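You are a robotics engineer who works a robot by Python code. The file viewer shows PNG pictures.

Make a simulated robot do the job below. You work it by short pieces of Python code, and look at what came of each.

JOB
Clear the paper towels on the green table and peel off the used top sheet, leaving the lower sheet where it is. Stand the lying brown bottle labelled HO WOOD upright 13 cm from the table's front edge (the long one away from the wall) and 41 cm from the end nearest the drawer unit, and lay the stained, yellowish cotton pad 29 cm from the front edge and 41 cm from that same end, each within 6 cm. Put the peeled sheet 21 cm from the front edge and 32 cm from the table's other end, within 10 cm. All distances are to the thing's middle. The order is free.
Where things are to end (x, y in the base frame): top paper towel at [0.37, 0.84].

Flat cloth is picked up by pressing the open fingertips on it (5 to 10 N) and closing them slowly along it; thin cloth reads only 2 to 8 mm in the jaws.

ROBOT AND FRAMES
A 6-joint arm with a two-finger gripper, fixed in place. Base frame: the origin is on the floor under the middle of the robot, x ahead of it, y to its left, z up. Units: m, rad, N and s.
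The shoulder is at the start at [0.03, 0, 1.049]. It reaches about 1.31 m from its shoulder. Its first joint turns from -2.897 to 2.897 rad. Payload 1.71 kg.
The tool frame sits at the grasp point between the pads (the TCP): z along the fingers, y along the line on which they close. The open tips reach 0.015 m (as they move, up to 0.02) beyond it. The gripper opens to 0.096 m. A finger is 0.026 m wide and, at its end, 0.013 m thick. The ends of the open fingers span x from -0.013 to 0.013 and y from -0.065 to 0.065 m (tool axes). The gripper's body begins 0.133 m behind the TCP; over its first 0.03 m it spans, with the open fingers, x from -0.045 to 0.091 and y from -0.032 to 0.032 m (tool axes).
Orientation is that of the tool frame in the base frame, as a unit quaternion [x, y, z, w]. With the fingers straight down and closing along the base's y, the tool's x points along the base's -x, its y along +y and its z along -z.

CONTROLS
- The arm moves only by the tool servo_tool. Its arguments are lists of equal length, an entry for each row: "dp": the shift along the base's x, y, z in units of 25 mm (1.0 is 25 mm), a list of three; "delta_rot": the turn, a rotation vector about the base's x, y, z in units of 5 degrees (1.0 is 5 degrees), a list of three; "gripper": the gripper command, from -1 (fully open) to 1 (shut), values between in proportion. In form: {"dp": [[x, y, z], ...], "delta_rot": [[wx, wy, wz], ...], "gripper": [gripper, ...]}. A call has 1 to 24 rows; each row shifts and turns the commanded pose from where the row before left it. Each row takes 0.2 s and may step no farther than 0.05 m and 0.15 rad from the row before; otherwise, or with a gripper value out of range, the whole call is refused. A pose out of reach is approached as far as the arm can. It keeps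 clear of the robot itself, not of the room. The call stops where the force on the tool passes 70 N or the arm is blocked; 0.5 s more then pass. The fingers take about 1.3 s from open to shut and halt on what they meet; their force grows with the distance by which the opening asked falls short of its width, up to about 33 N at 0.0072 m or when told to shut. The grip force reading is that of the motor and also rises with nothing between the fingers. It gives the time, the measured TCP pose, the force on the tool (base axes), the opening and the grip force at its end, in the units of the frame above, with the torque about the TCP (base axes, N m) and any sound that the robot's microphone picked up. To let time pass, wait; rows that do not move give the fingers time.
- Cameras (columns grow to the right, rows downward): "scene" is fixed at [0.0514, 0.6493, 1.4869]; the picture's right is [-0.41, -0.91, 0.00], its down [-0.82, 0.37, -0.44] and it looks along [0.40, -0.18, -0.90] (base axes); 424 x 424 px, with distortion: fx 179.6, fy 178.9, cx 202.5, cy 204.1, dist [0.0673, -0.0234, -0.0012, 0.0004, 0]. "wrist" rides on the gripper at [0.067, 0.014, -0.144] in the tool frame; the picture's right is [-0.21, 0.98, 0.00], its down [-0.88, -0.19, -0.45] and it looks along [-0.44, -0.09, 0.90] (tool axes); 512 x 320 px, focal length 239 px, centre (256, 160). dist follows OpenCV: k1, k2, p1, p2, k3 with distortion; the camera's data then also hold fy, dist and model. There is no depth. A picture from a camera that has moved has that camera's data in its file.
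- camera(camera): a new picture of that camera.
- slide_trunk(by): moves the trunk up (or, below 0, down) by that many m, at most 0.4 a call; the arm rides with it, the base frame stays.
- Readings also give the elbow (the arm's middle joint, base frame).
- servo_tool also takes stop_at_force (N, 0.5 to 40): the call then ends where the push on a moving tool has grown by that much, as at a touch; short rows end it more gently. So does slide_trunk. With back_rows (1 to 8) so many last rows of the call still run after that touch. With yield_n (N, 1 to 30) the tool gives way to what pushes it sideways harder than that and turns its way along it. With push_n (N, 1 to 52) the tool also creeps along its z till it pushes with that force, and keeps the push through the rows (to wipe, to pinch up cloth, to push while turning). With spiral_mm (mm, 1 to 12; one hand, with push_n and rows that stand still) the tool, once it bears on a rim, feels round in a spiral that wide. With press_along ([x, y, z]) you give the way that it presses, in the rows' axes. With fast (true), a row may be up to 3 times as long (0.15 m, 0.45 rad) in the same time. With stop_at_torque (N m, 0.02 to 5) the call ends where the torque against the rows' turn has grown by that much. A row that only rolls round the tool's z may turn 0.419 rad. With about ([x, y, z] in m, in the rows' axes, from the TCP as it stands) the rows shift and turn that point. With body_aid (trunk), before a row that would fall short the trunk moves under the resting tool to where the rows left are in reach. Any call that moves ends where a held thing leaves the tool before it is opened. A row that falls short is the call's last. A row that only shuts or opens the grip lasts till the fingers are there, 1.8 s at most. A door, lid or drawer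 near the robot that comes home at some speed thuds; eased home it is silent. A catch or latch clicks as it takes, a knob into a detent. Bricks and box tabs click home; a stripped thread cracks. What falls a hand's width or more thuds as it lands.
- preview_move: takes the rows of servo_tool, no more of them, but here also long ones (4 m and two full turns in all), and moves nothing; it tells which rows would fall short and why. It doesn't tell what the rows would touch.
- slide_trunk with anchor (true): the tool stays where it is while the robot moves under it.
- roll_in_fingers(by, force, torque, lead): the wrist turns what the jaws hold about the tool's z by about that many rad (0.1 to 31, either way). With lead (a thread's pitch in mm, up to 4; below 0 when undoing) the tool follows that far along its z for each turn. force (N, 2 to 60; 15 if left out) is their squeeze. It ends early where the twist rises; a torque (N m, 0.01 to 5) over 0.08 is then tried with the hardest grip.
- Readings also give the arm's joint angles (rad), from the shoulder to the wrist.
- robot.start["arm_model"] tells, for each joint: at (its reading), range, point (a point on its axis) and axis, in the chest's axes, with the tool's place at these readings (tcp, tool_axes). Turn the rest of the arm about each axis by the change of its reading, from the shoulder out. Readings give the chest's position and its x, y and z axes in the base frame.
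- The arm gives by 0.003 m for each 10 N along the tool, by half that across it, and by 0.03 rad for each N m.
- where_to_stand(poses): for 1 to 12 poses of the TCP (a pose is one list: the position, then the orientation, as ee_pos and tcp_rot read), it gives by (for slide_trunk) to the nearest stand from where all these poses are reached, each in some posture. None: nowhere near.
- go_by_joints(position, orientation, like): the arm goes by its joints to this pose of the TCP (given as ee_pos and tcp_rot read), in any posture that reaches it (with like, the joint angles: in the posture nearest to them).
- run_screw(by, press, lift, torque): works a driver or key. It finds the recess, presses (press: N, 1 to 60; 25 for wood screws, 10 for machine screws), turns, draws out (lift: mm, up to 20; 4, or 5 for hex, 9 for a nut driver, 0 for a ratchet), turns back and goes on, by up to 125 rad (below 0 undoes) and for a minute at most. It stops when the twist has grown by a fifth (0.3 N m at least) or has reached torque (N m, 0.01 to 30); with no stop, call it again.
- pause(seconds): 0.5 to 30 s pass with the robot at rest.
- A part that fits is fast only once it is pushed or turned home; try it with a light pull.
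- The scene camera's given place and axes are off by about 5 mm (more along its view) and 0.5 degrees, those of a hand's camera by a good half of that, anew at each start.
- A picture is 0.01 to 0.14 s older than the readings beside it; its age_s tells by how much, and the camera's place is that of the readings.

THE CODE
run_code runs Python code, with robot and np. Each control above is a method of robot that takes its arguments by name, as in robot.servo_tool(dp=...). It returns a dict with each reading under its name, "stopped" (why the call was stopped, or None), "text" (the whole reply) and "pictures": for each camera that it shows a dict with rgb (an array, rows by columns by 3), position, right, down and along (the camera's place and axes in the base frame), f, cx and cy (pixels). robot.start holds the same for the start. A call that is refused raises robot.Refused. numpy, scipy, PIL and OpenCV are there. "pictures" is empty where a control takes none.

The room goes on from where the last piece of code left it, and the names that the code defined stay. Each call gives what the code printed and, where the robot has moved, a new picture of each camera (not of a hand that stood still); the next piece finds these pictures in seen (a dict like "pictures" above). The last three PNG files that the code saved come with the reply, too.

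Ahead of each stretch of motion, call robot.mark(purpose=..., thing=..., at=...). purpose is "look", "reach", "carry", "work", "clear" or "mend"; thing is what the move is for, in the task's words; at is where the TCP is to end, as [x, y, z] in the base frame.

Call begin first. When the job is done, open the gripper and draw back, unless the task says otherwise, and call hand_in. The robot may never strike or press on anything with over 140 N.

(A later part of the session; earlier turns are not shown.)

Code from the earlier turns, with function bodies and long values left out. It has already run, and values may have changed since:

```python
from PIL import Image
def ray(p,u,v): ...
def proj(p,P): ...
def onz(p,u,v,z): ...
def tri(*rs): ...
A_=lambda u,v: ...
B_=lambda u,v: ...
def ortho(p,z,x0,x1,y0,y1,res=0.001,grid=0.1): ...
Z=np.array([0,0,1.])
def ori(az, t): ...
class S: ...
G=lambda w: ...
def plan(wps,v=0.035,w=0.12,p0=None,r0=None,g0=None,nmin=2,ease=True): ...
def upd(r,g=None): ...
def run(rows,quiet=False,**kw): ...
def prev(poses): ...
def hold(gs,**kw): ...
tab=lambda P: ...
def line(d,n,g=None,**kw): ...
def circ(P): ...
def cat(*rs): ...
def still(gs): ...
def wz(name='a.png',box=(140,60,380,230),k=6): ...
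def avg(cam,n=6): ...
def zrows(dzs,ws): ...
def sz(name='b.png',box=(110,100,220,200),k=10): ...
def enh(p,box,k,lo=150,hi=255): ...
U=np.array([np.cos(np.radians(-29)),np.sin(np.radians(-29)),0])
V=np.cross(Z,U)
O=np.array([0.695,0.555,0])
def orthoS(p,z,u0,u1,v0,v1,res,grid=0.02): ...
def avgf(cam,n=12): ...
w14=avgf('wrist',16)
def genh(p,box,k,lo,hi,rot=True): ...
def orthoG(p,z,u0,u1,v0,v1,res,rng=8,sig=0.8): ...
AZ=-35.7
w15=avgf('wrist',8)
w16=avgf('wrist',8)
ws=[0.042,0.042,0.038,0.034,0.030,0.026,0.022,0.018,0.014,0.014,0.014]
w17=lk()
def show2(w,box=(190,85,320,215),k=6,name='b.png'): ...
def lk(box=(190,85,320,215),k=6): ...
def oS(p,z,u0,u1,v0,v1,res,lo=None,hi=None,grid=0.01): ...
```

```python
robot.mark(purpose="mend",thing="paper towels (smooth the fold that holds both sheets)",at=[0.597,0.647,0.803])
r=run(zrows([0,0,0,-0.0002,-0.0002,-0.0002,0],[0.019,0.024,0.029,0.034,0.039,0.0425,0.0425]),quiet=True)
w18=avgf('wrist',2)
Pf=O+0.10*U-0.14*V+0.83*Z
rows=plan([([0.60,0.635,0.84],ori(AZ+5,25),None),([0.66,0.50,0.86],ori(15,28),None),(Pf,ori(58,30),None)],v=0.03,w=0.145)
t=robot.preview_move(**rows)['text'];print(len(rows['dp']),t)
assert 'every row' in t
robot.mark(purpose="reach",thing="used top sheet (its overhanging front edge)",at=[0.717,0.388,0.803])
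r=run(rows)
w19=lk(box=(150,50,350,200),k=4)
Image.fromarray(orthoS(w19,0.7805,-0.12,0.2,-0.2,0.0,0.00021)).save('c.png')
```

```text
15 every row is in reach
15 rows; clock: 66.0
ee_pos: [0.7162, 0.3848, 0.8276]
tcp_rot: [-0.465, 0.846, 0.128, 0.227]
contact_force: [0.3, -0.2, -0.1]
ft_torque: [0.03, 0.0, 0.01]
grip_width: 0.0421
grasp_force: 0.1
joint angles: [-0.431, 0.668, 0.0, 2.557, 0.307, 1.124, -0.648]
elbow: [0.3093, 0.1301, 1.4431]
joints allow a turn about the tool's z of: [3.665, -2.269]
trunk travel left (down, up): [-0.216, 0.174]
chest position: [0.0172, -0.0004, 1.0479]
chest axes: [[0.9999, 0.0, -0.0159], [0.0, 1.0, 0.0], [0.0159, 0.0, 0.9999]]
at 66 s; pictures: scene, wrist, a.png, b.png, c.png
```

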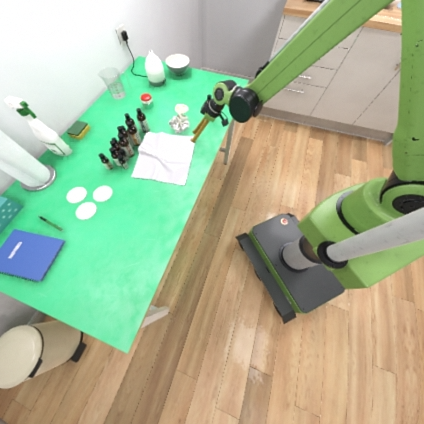

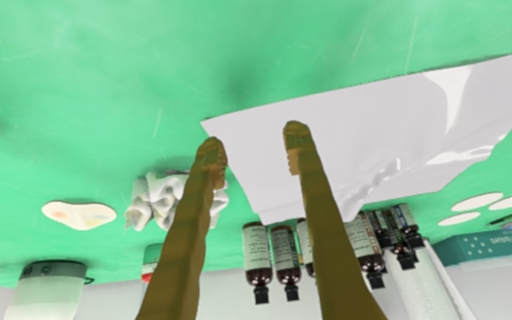

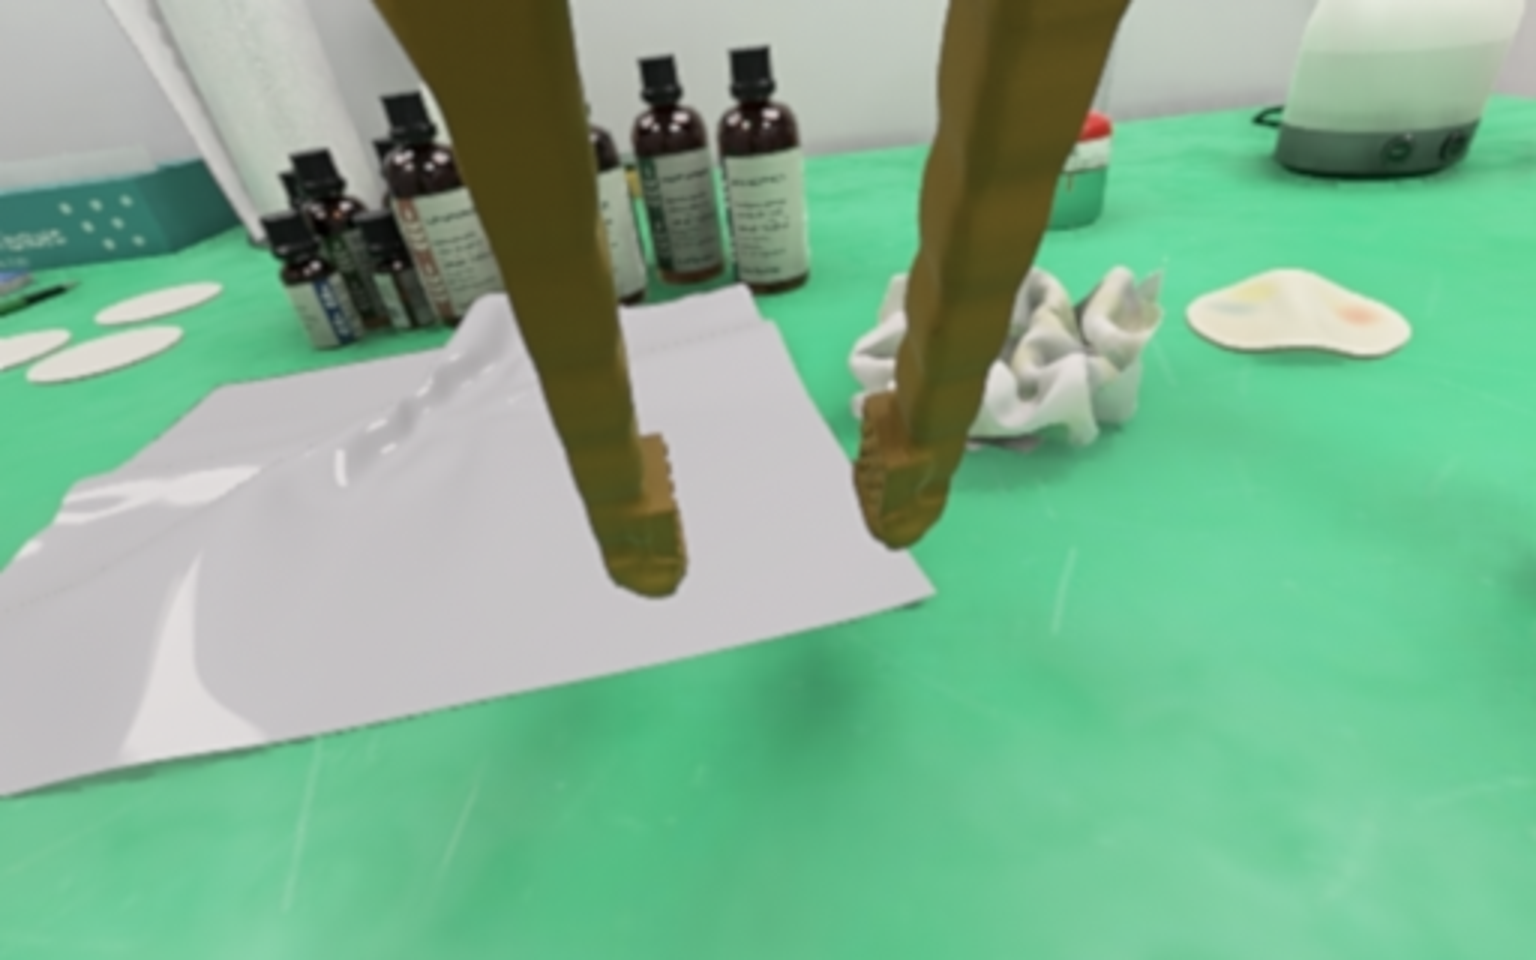

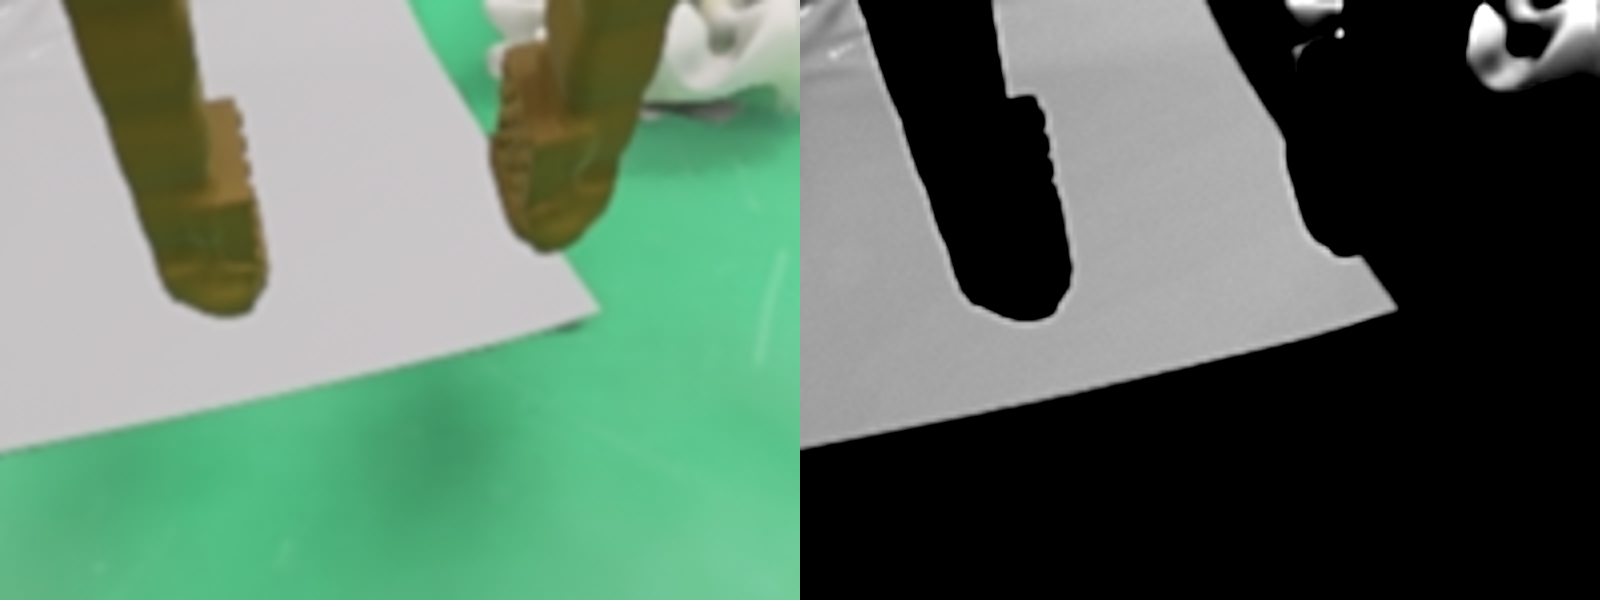

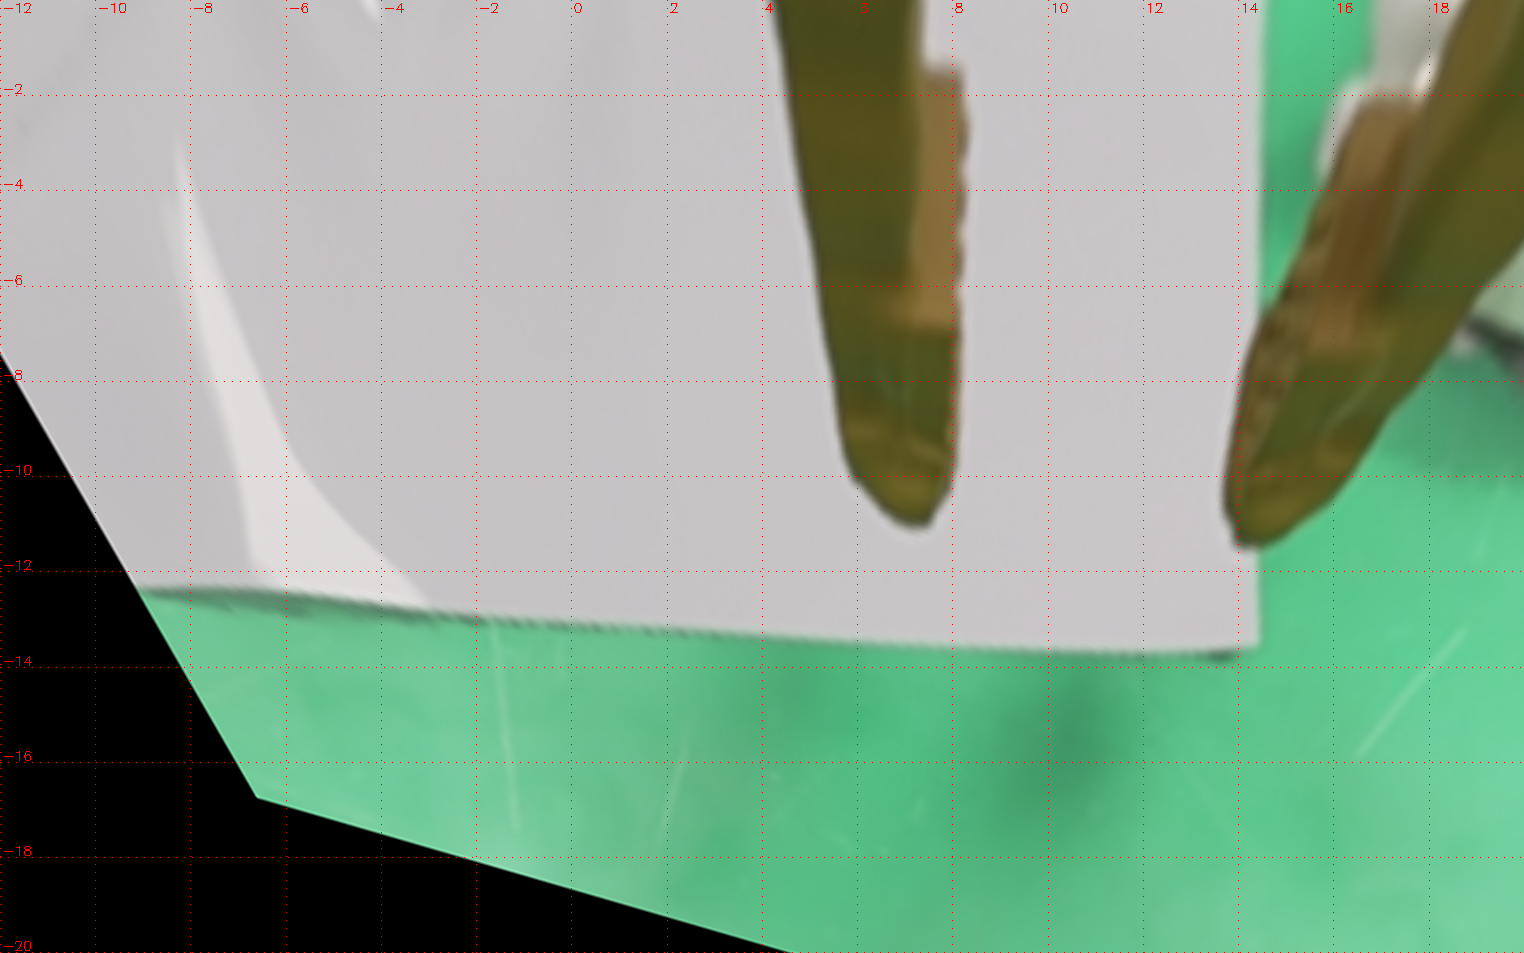

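```python
uv=lambda P:(round(float((np.array(P)-O)@U),4),round(float((np.array(P)-O)@V),4))
Pt=O+0.102*U-0.133*V+0.809*Z
rows=cat(plan([(Pt,ori(58.7,30),None)],v=0.005,ease=False),zrows([-0.001]*10,[0.0425]*10))
r=run(rows,stop_at_force=4)
print(uv(S.p))
w20=lk()
Image.fromarray(np.vstack([oS(w20,0.780,0.0,0.16,-0.155,-0.095,0.000105),oS(w19,0.780,0.0,0.16,-0.155,-0.095,0.000105,-4,4)])).save('c.png')
```

```text
14 rows; clock: 69.3
ee_pos: [0.7183, 0.3885, 0.8015]
tcp_rot: [-0.474, 0.842, 0.124, 0.224]
contact_force: [0.4, -0.1, 0.5]
ft_torque: [0.0, -0.03, -0.02]
grip_width: 0.0421
grasp_force: 0.0
joint angles: [-0.435, 0.719, 0.0, 2.592, 0.3, 1.131, -0.66]
elbow: [0.3279, 0.1394, 1.4263]
joints allow a turn about the tool's z of: [3.665, -2.269]
trunk travel left (down, up): [-0.216, 0.174]
chest position: [0.017, -0.0003, 1.0479]
chest axes: [[0.9999, 0.0, -0.0157], [0.0, 1.0, 0.0], [0.0157, 0.0, 0.9999]]
stopped in row 14: the force on the tool changed by as much as was asked; the commanded pose now lies on the row's line, as far along as the tool got
(0.1011, -0.1343)
at 69 s; pictures: scene, wrist, a.png, b.png, c.png
```

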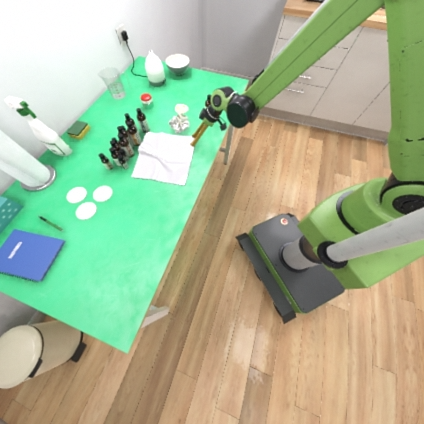

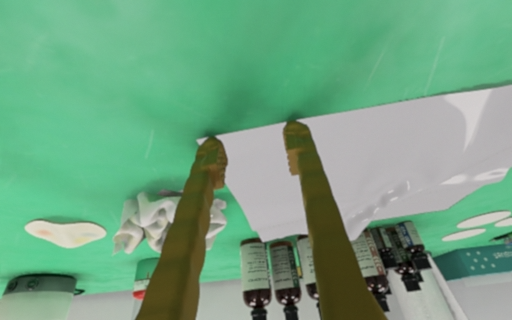

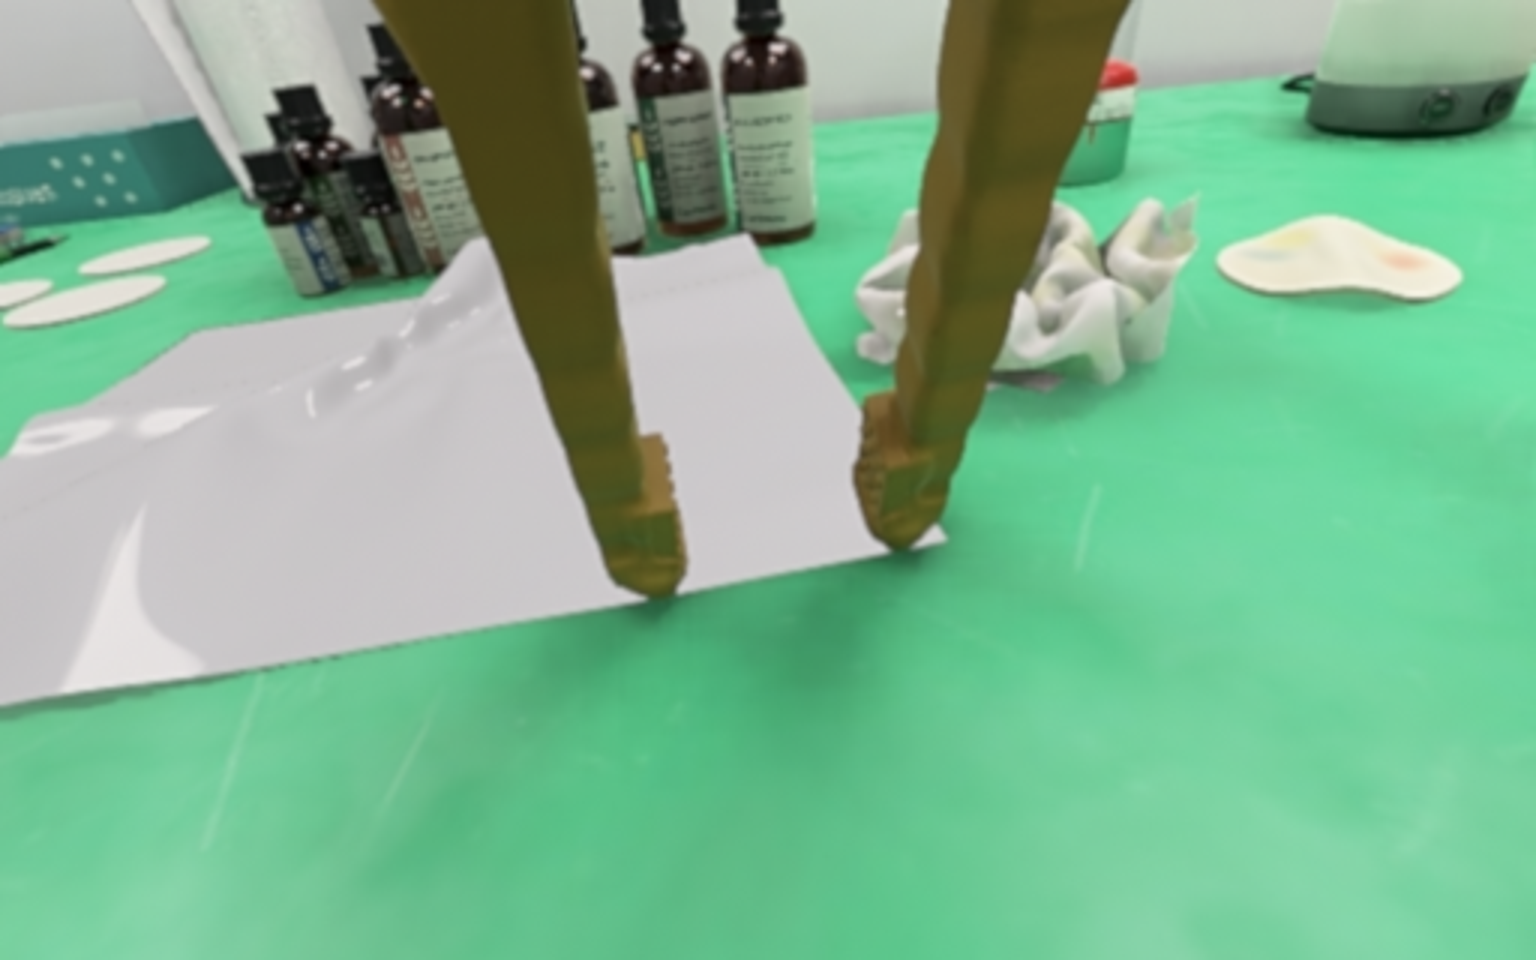

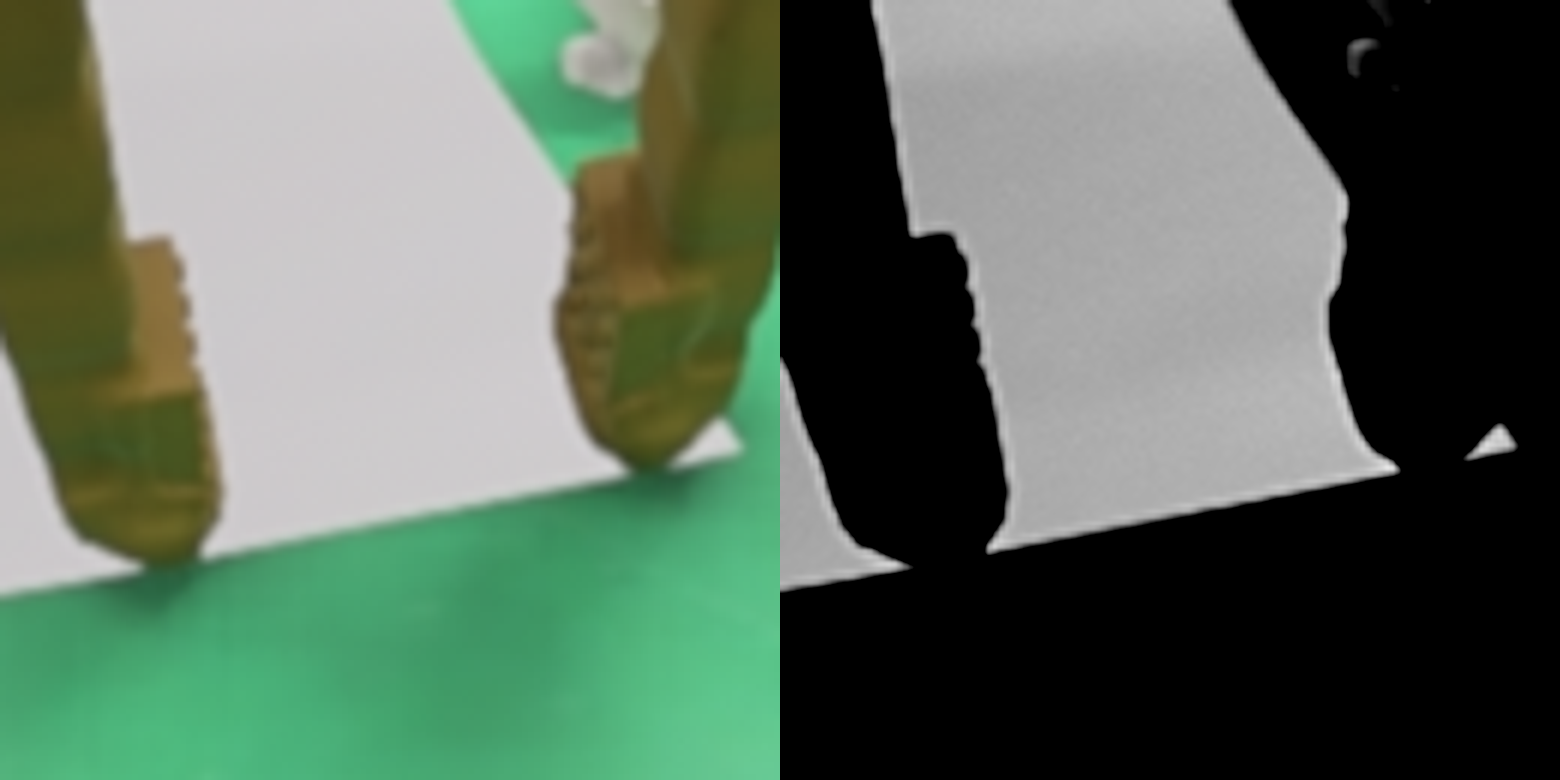

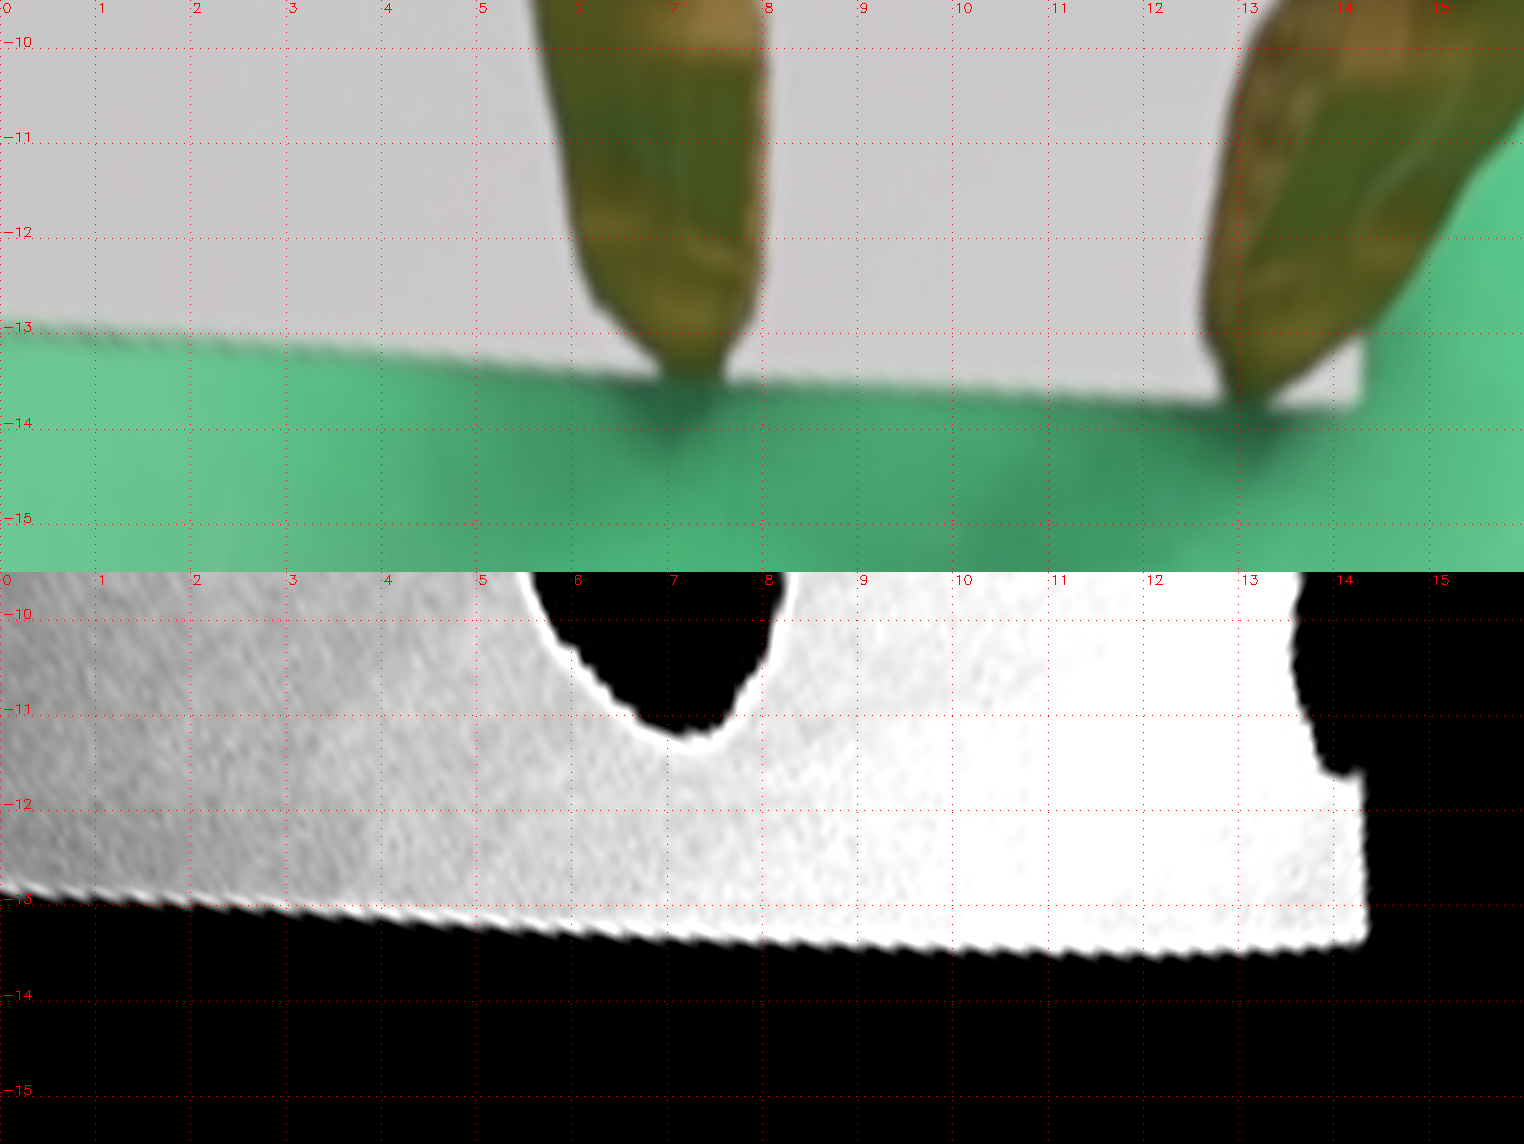

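```python
d=[0.003*Z,0.0025*V+0.0005*Z-0.0005*U,0.0025*V-0.0005*U]+[-0.001*Z]*9
r=run(dict(dp=[(x/0.025).tolist() for x in d],delta_rot=[[0,0,0]]*len(d),gripper=[G(0.0425)]*len(d)),stop_at_force=4)
print(uv(S.p))
w21=avgf('wrist',3)
robot.mark(purpose="work",thing="used top sheet (pinch up its overhanging edge)",at=[float(x) for x in S.p])
ws=[0.0425,0.0425,0.038,0.034,0.030,0.026,0.022,0.018,0.014,0.014,0.014]
r=run(zrows([-0.0007,-0.0007]+[0]*9,ws))
w22=lk()
Image.fromarray(np.vstack([oS(p,0.780,0.0,0.16,-0.155,-0.095,0.000105) for p in (w21,w22)])).save('c.png')
```

```text
12 rows; clock: 71.8
ee_pos: [0.7209, 0.3946, 0.8017]
tcp_rot: [-0.474, 0.842, 0.125, 0.224]
contact_force: [-0.6, -0.3, 2.1]
ft_torque: [-0.02, 0.0, -0.01]
grip_width: 0.0421
grasp_force: 0.1
joint angles: [-0.442, 0.723, 0.0, 2.587, 0.297, 1.129, -0.653]
elbow: [0.3299, 0.142, 1.4228]
joints allow a turn about the tool's z of: [3.665, -2.269]
trunk travel left (down, up): [-0.216, 0.174]
chest position: [0.017, -0.0003, 1.0479]
chest axes: [[0.9999, 0.0, -0.0157], [0.0, 1.0, 0.0], [0.0157, 0.0, 0.9999]]
stopped in row 10: the force on the tool changed by as much as was asked; the commanded pose now lies on the row's line, as far along as the tool got
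(0.1004, -0.1277)
11 rows; clock: 75.7
ee_pos: [0.7205, 0.3924, 0.8021]
tcp_rot: [-0.473, 0.842, 0.126, 0.225]
contact_force: [-0.3, -0.1, 7.6]
mean force: [0.08, 0.21, 7.03]
ft_torque: [0.01, -0.02, 0.03]
grip_width: 0.0127
grasp_force: 0.2
joint angles: [-0.438, 0.724, 0.0, 2.588, 0.304, 1.127, -0.658]
elbow: [0.3291, 0.1394, 1.4244]
joints allow a turn about the tool's z of: [3.665, -2.269]
trunk travel left (down, up): [-0.216, 0.174]
chest position: [0.0167, -0.0004, 1.048]
chest axes: [[0.9999, 0.0, -0.0155], [0.0, 1.0, 0.0001], [0.0155, -0.0001, 0.9999]]
at 76 s; pictures: scene, wrist, a.png, b.png, c.png
```

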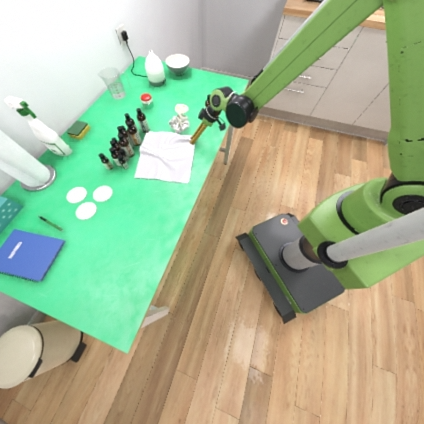

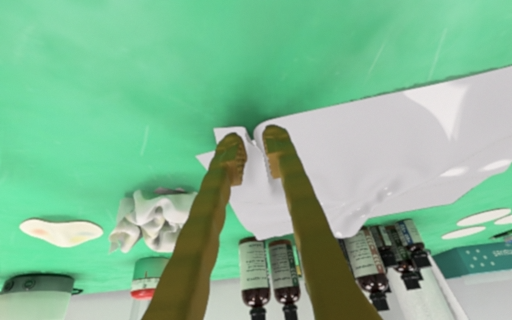

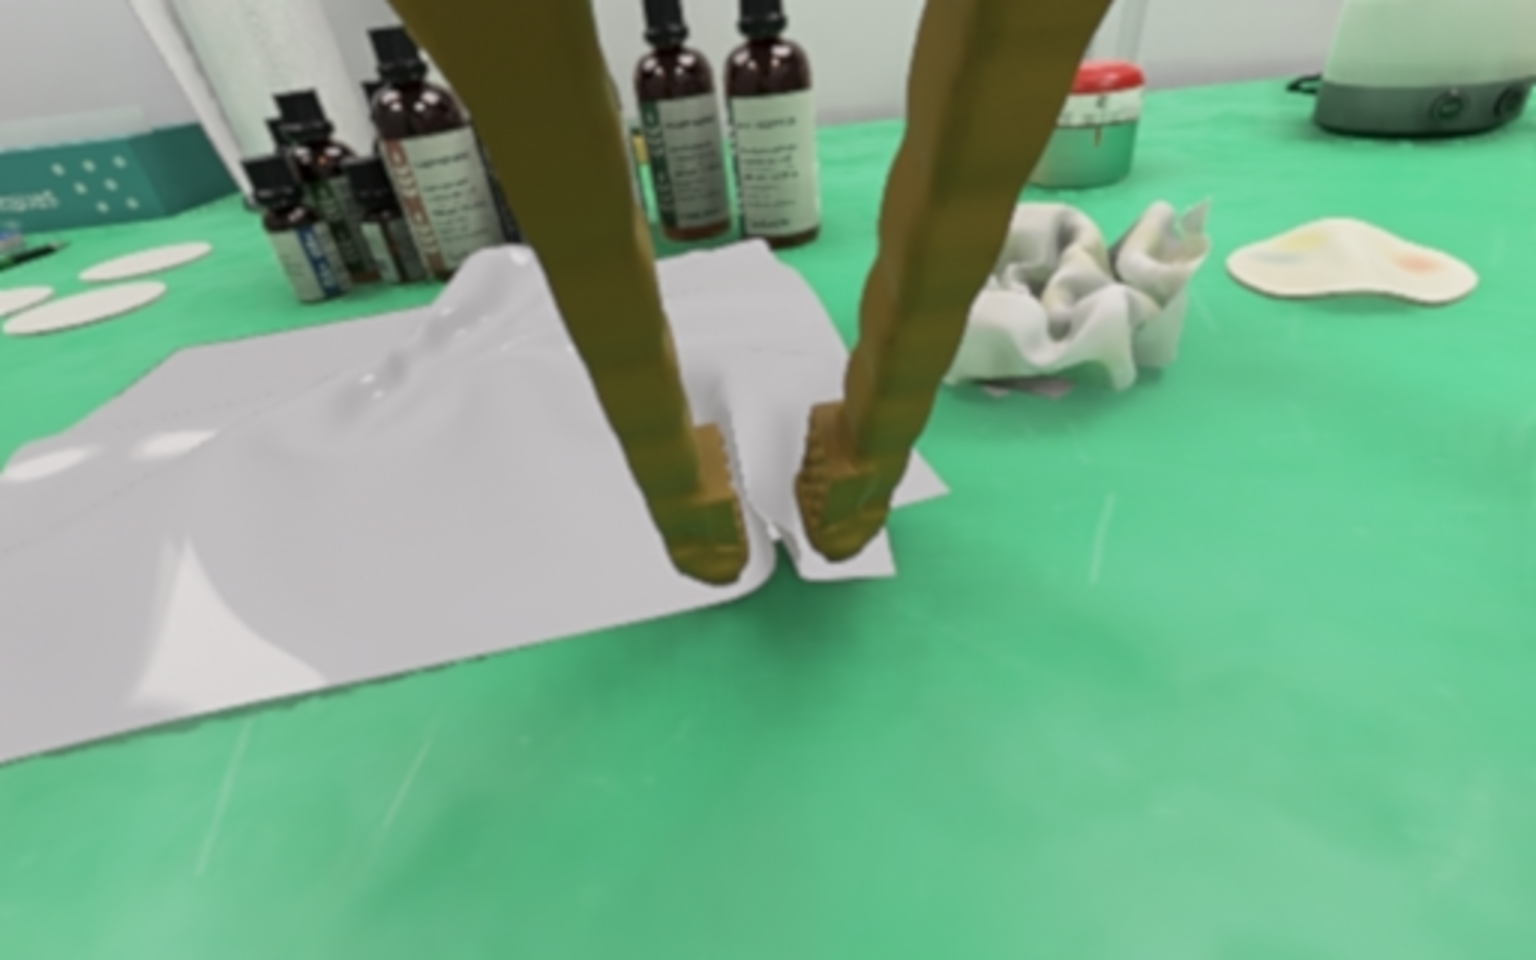

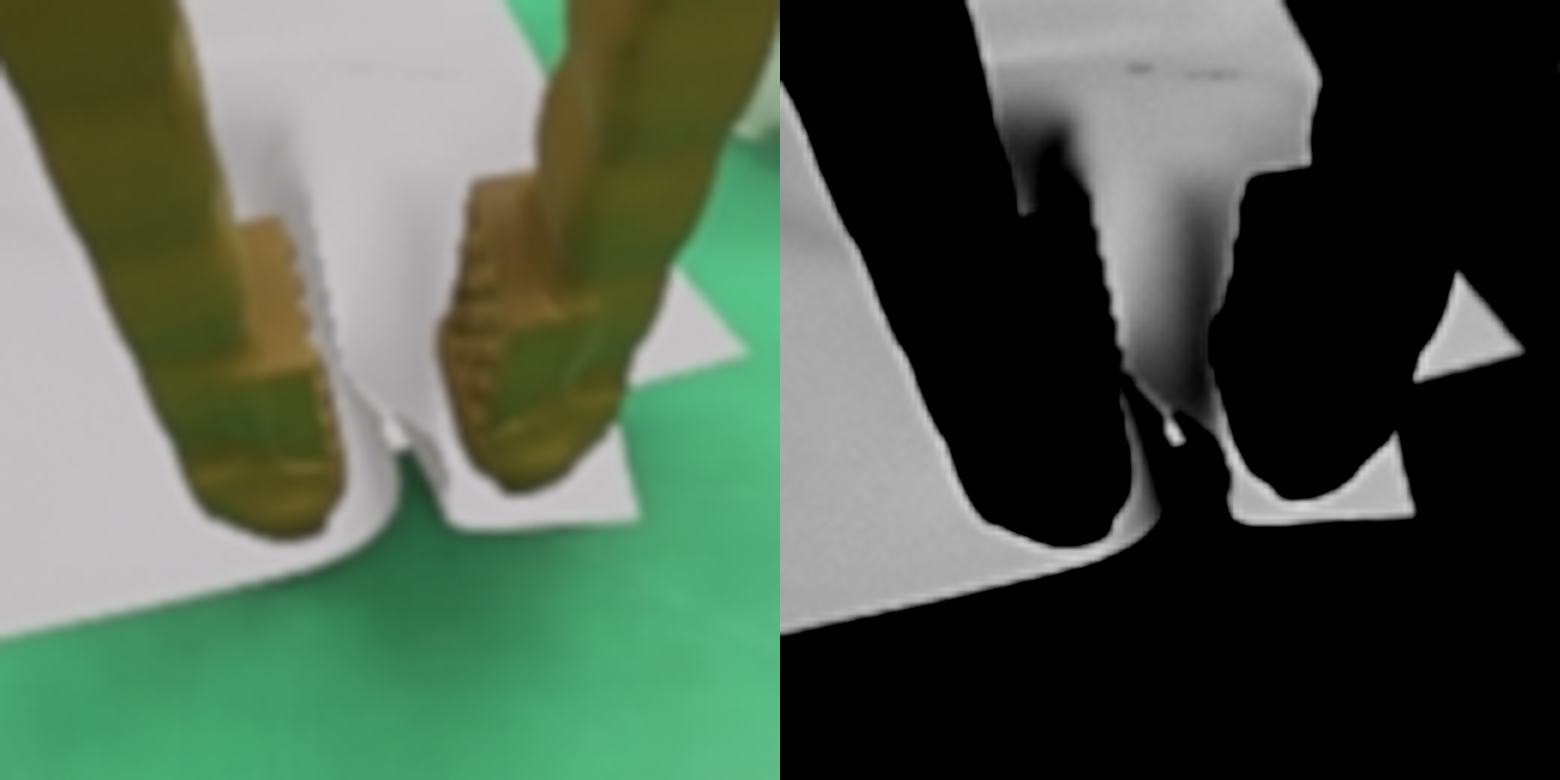

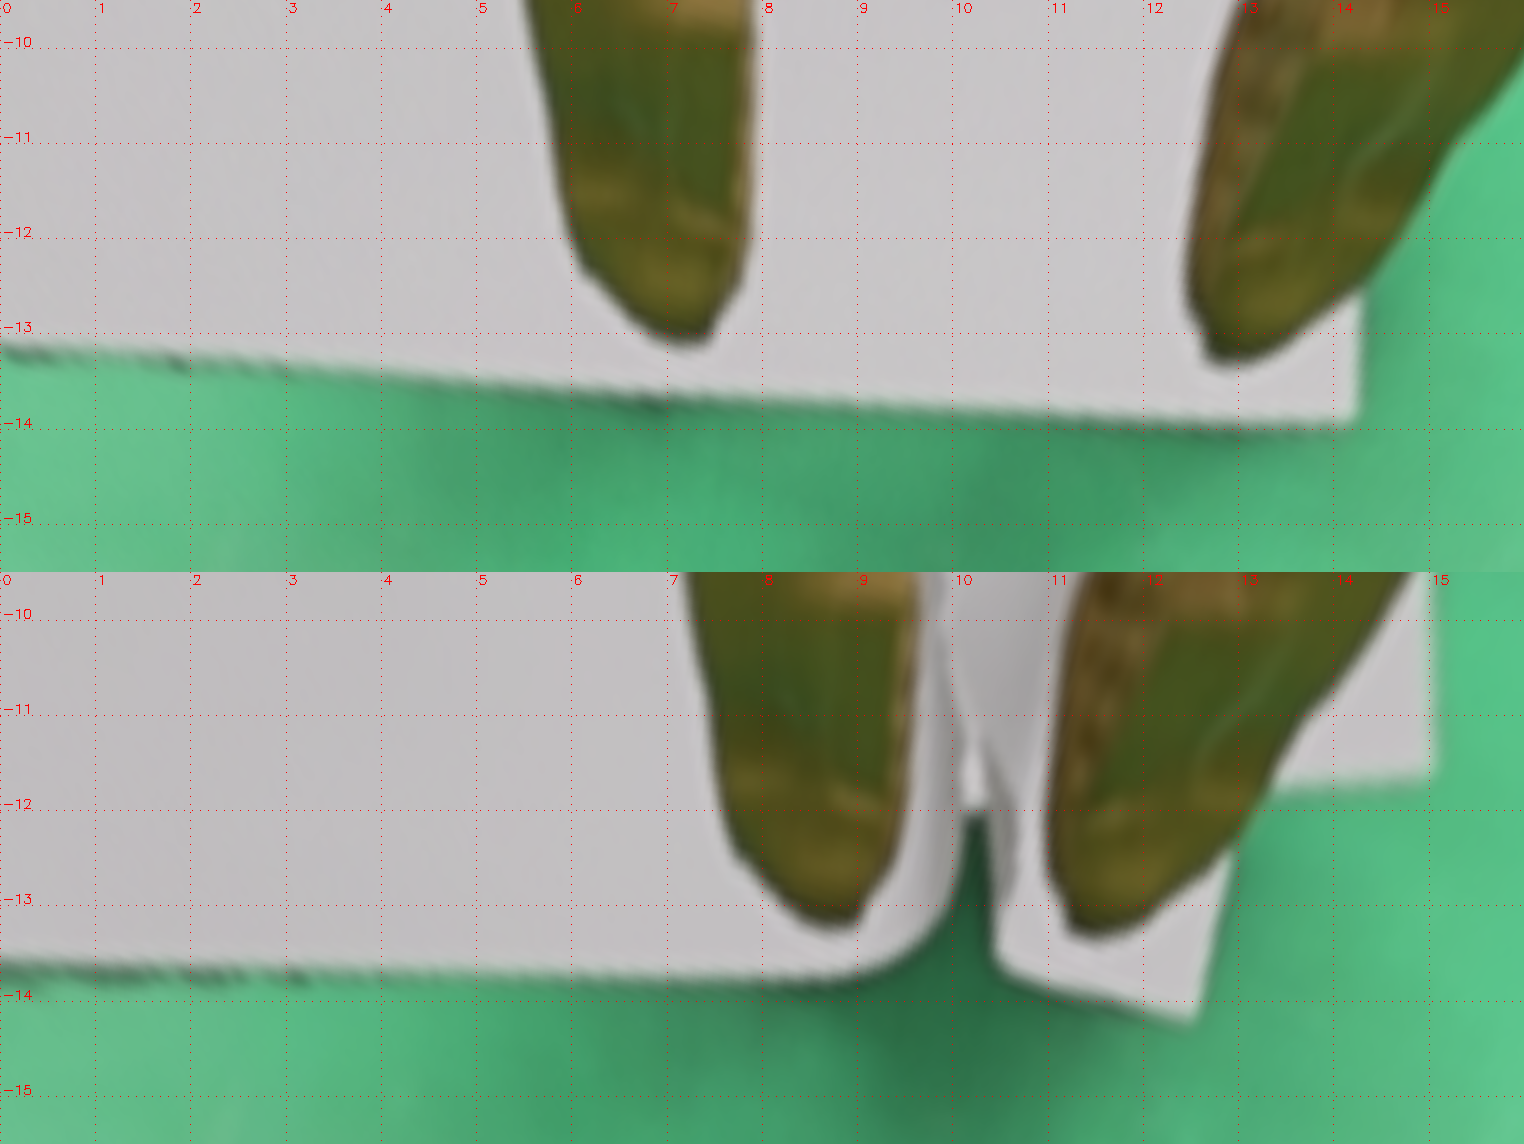

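```python
r=run(zrows([0,0,0,0],[0.009,0.005,0.0,0.0]))
P0=S.p.copy();dd=-0.62*U+0.785*V
robot.mark(purpose="work",thing="used top sheet (peel it off the lower sheet)",at=[float(x) for x in P0+0.27*dd+0.38*Z])
rows=plan([(P0+0.008*dd+0.03*Z,ori(58.7,28),None),(P0+0.06*dd+0.10*Z,ori(62,18),None),(P0+0.14*dd+0.20*Z,ori(68,8),None)],v=0.016)
print(robot.preview_move(**rows)['text'])
r=run(rows)
w23=wz('a.png',box=(0,0,512,320),k=3);s23=sz(box=(100,90,220,200),k=9)
```

```text
4 rows; clock: 77.7
ee_pos: [0.72, 0.3925, 0.8018]
tcp_rot: [-0.473, 0.842, 0.126, 0.225]
contact_force: [1.0, 0.4, 6.7]
mean force: [0.26, 0.04, 6.78]
ft_torque: [0.02, -0.04, 0.03]
grip_width: 0.0017
grasp_force: 32.8
joint angles: [-0.438, 0.724, 0.0, 2.59, 0.304, 1.127, -0.658]
elbow: [0.3291, 0.1394, 1.4244]
joints allow a turn about the tool's z of: [3.665, -2.269]
trunk travel left (down, up): [-0.216, 0.174]
chest position: [0.0167, -0.0004, 1.048]
chest axes: [[0.9999, 0.0, -0.0155], [0.0, 1.0, 0.0001], [0.0155, -0.0001, 0.9999]]
every row is in reach
18 rows; clock: 82.2
ee_pos: [0.6983, 0.5316, 1.0004]
tcp_rot: [-0.561, 0.825, 0.038, 0.057]
contact_force: [-0.4, 0.2, 0.6]
ft_torque: [-0.05, 0.0, 0.0]
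grip_width: 0.0017
grasp_force: 32.5
joint angles: [-0.667, 0.621, 0.0, 2.005, 0.058, 1.44, -0.531]
elbow: [0.2581, 0.1826, 1.4539]
joints allow a turn about the tool's z of: [3.491, -2.443]
trunk travel left (down, up): [-0.216, 0.174]
chest position: [0.0172, -0.0001, 1.0479]
chest axes: [[0.9999, 0.0, -0.0159], [0.0, 1.0, -0.0003], [0.0159, 0.0003, 0.9999]]
at 85 s; pictures: scene, wrist, a.png, b.png
```

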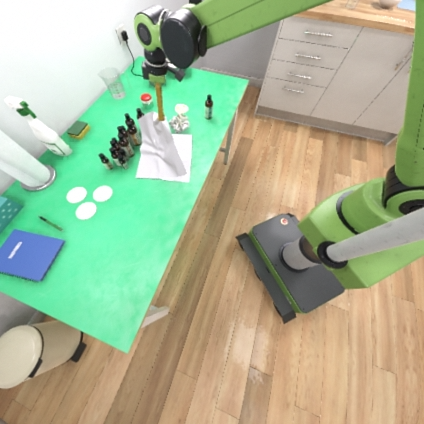

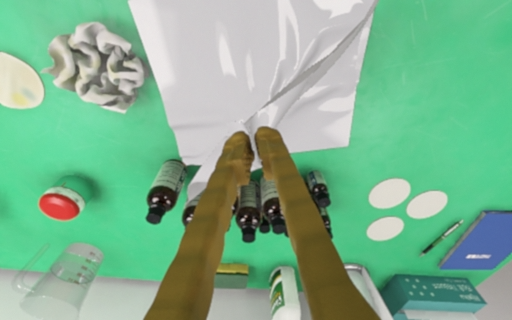

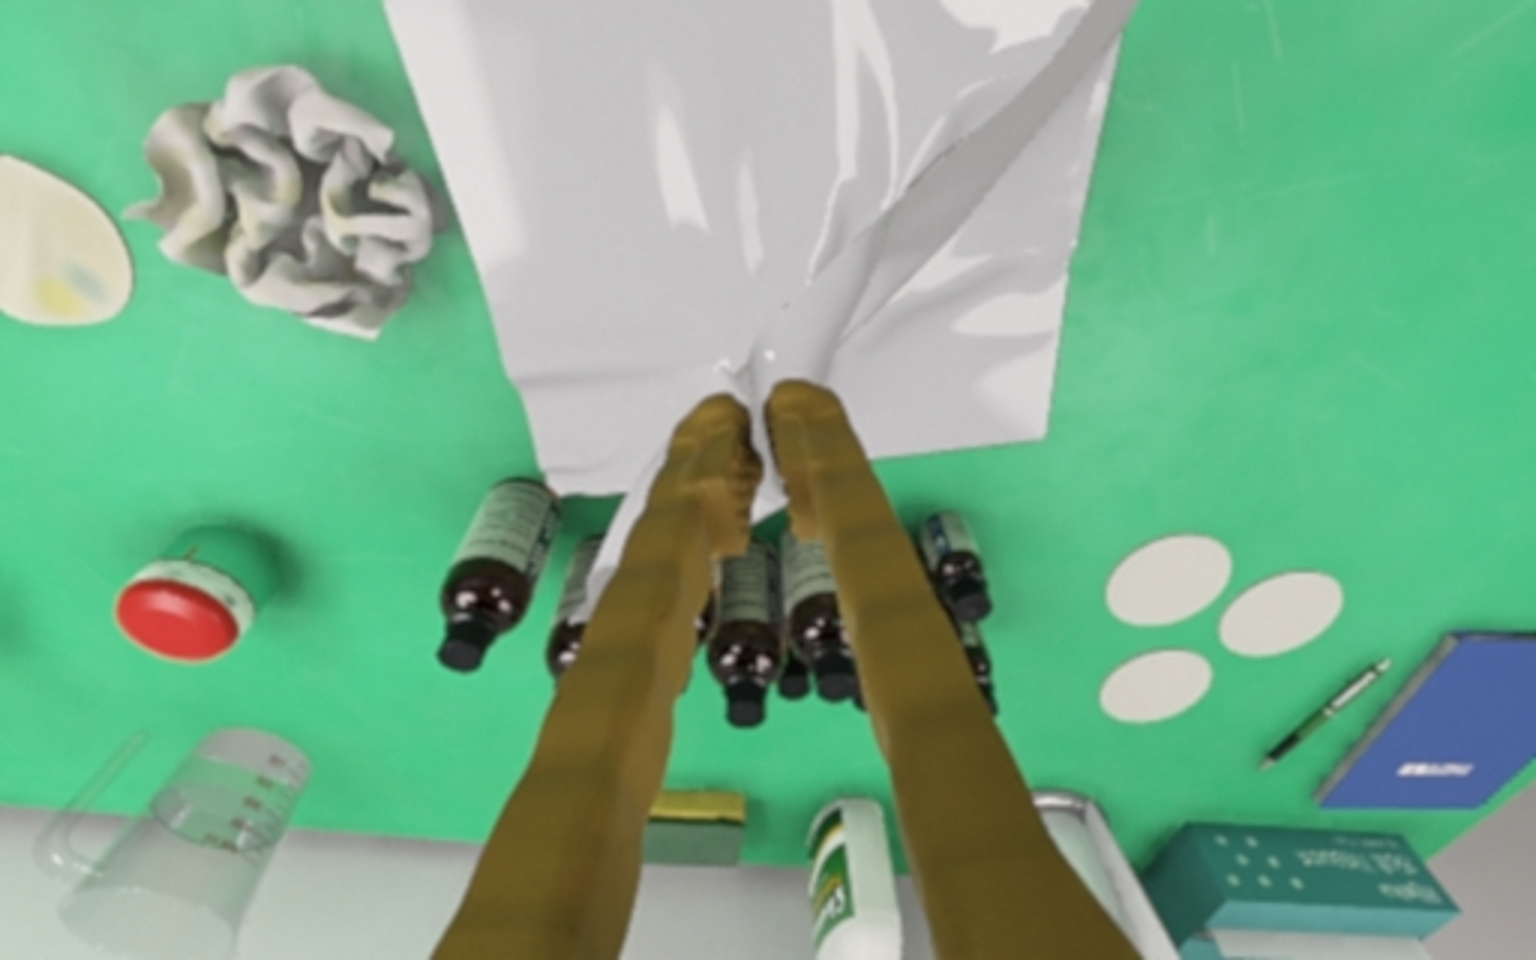

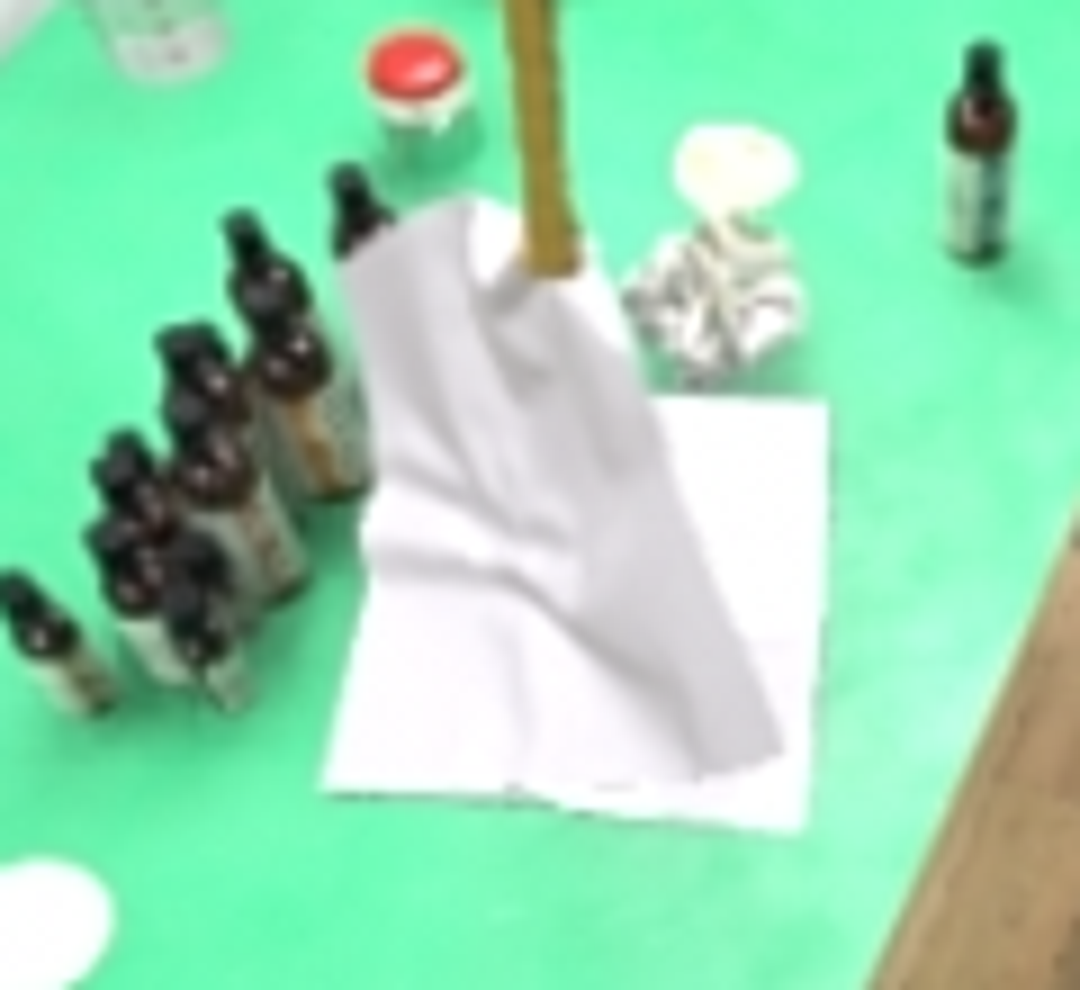

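```python
rowsA=plan([([0.665,0.595,1.11],ori(66,8),None),([0.615,0.645,1.21],ori(62,10),None)],v=0.02)
rowsB=plan([([0.47,0.80,1.22],ori(54,16),None),([0.36,0.96,1.195],ori(47,20),None)],v=0.025,p0=[0.615,0.645,1.21],r0=ori(62,10))
print(prev([([0.665,0.595,1.11],ori(66,8)),([0.615,0.645,1.21],ori(62,10)),([0.47,0.80,1.22],ori(54,16)),([0.36,0.96,1.195],ori(47,20)),([0.355,0.93,1.10],ori(46,20)),([0.35,0.76,0.90],ori(45,28)),([0.35,0.666,0.81],ori(45,30))]))
rows=plan([([0.665,0.595,1.11],ori(66,8),None),([0.615,0.645,1.205],ori(62,10),None),([0.47,0.80,1.22],ori(54,16),None),([0.36,0.96,1.195],ori(47,20),None)],v=0.03)
t=robot.preview_move(**{k:v[:24] for k,v in rows.items()})['text'];print(len(rows['dp']),t)
assert 'every row' in t
robot.mark(purpose="carry",thing="peeled top sheet",at=[0.35,0.666,0.81])
r=run(rows)
w24=wz('a.png',box=(0,0,512,320),k=3);s24=sz(box=(0,90,240,370),k=4)
```

```text
every row is in reach
24 every row is in reach
24 rows; clock: 94.0
ee_pos: [0.3603, 0.9618, 1.1961]
tcp_rot: [-0.392, 0.903, 0.07, 0.161]
contact_force: [-0.3, 0.3, -0.3]
ft_torque: [0.0, -0.04, 0.05]
grip_width: 0.0017
grasp_force: 32.5
joint angles: [-1.3, 0.838, 0.0, 1.452, -0.183, 1.253, 0.508]
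elbow: [0.1298, 0.3589, 1.3863]
joints allow a turn about the tool's z of: [2.443, -3.491]
trunk travel left (down, up): [-0.216, 0.174]
chest position: [0.0169, -0.0, 1.0479]
chest axes: [[0.9999, 0.0, -0.0156], [0.0, 1.0, -0.0004], [0.0156, 0.0004, 0.9999]]
at 96 s; pictures: scene, wrist, a.png, b.png
```

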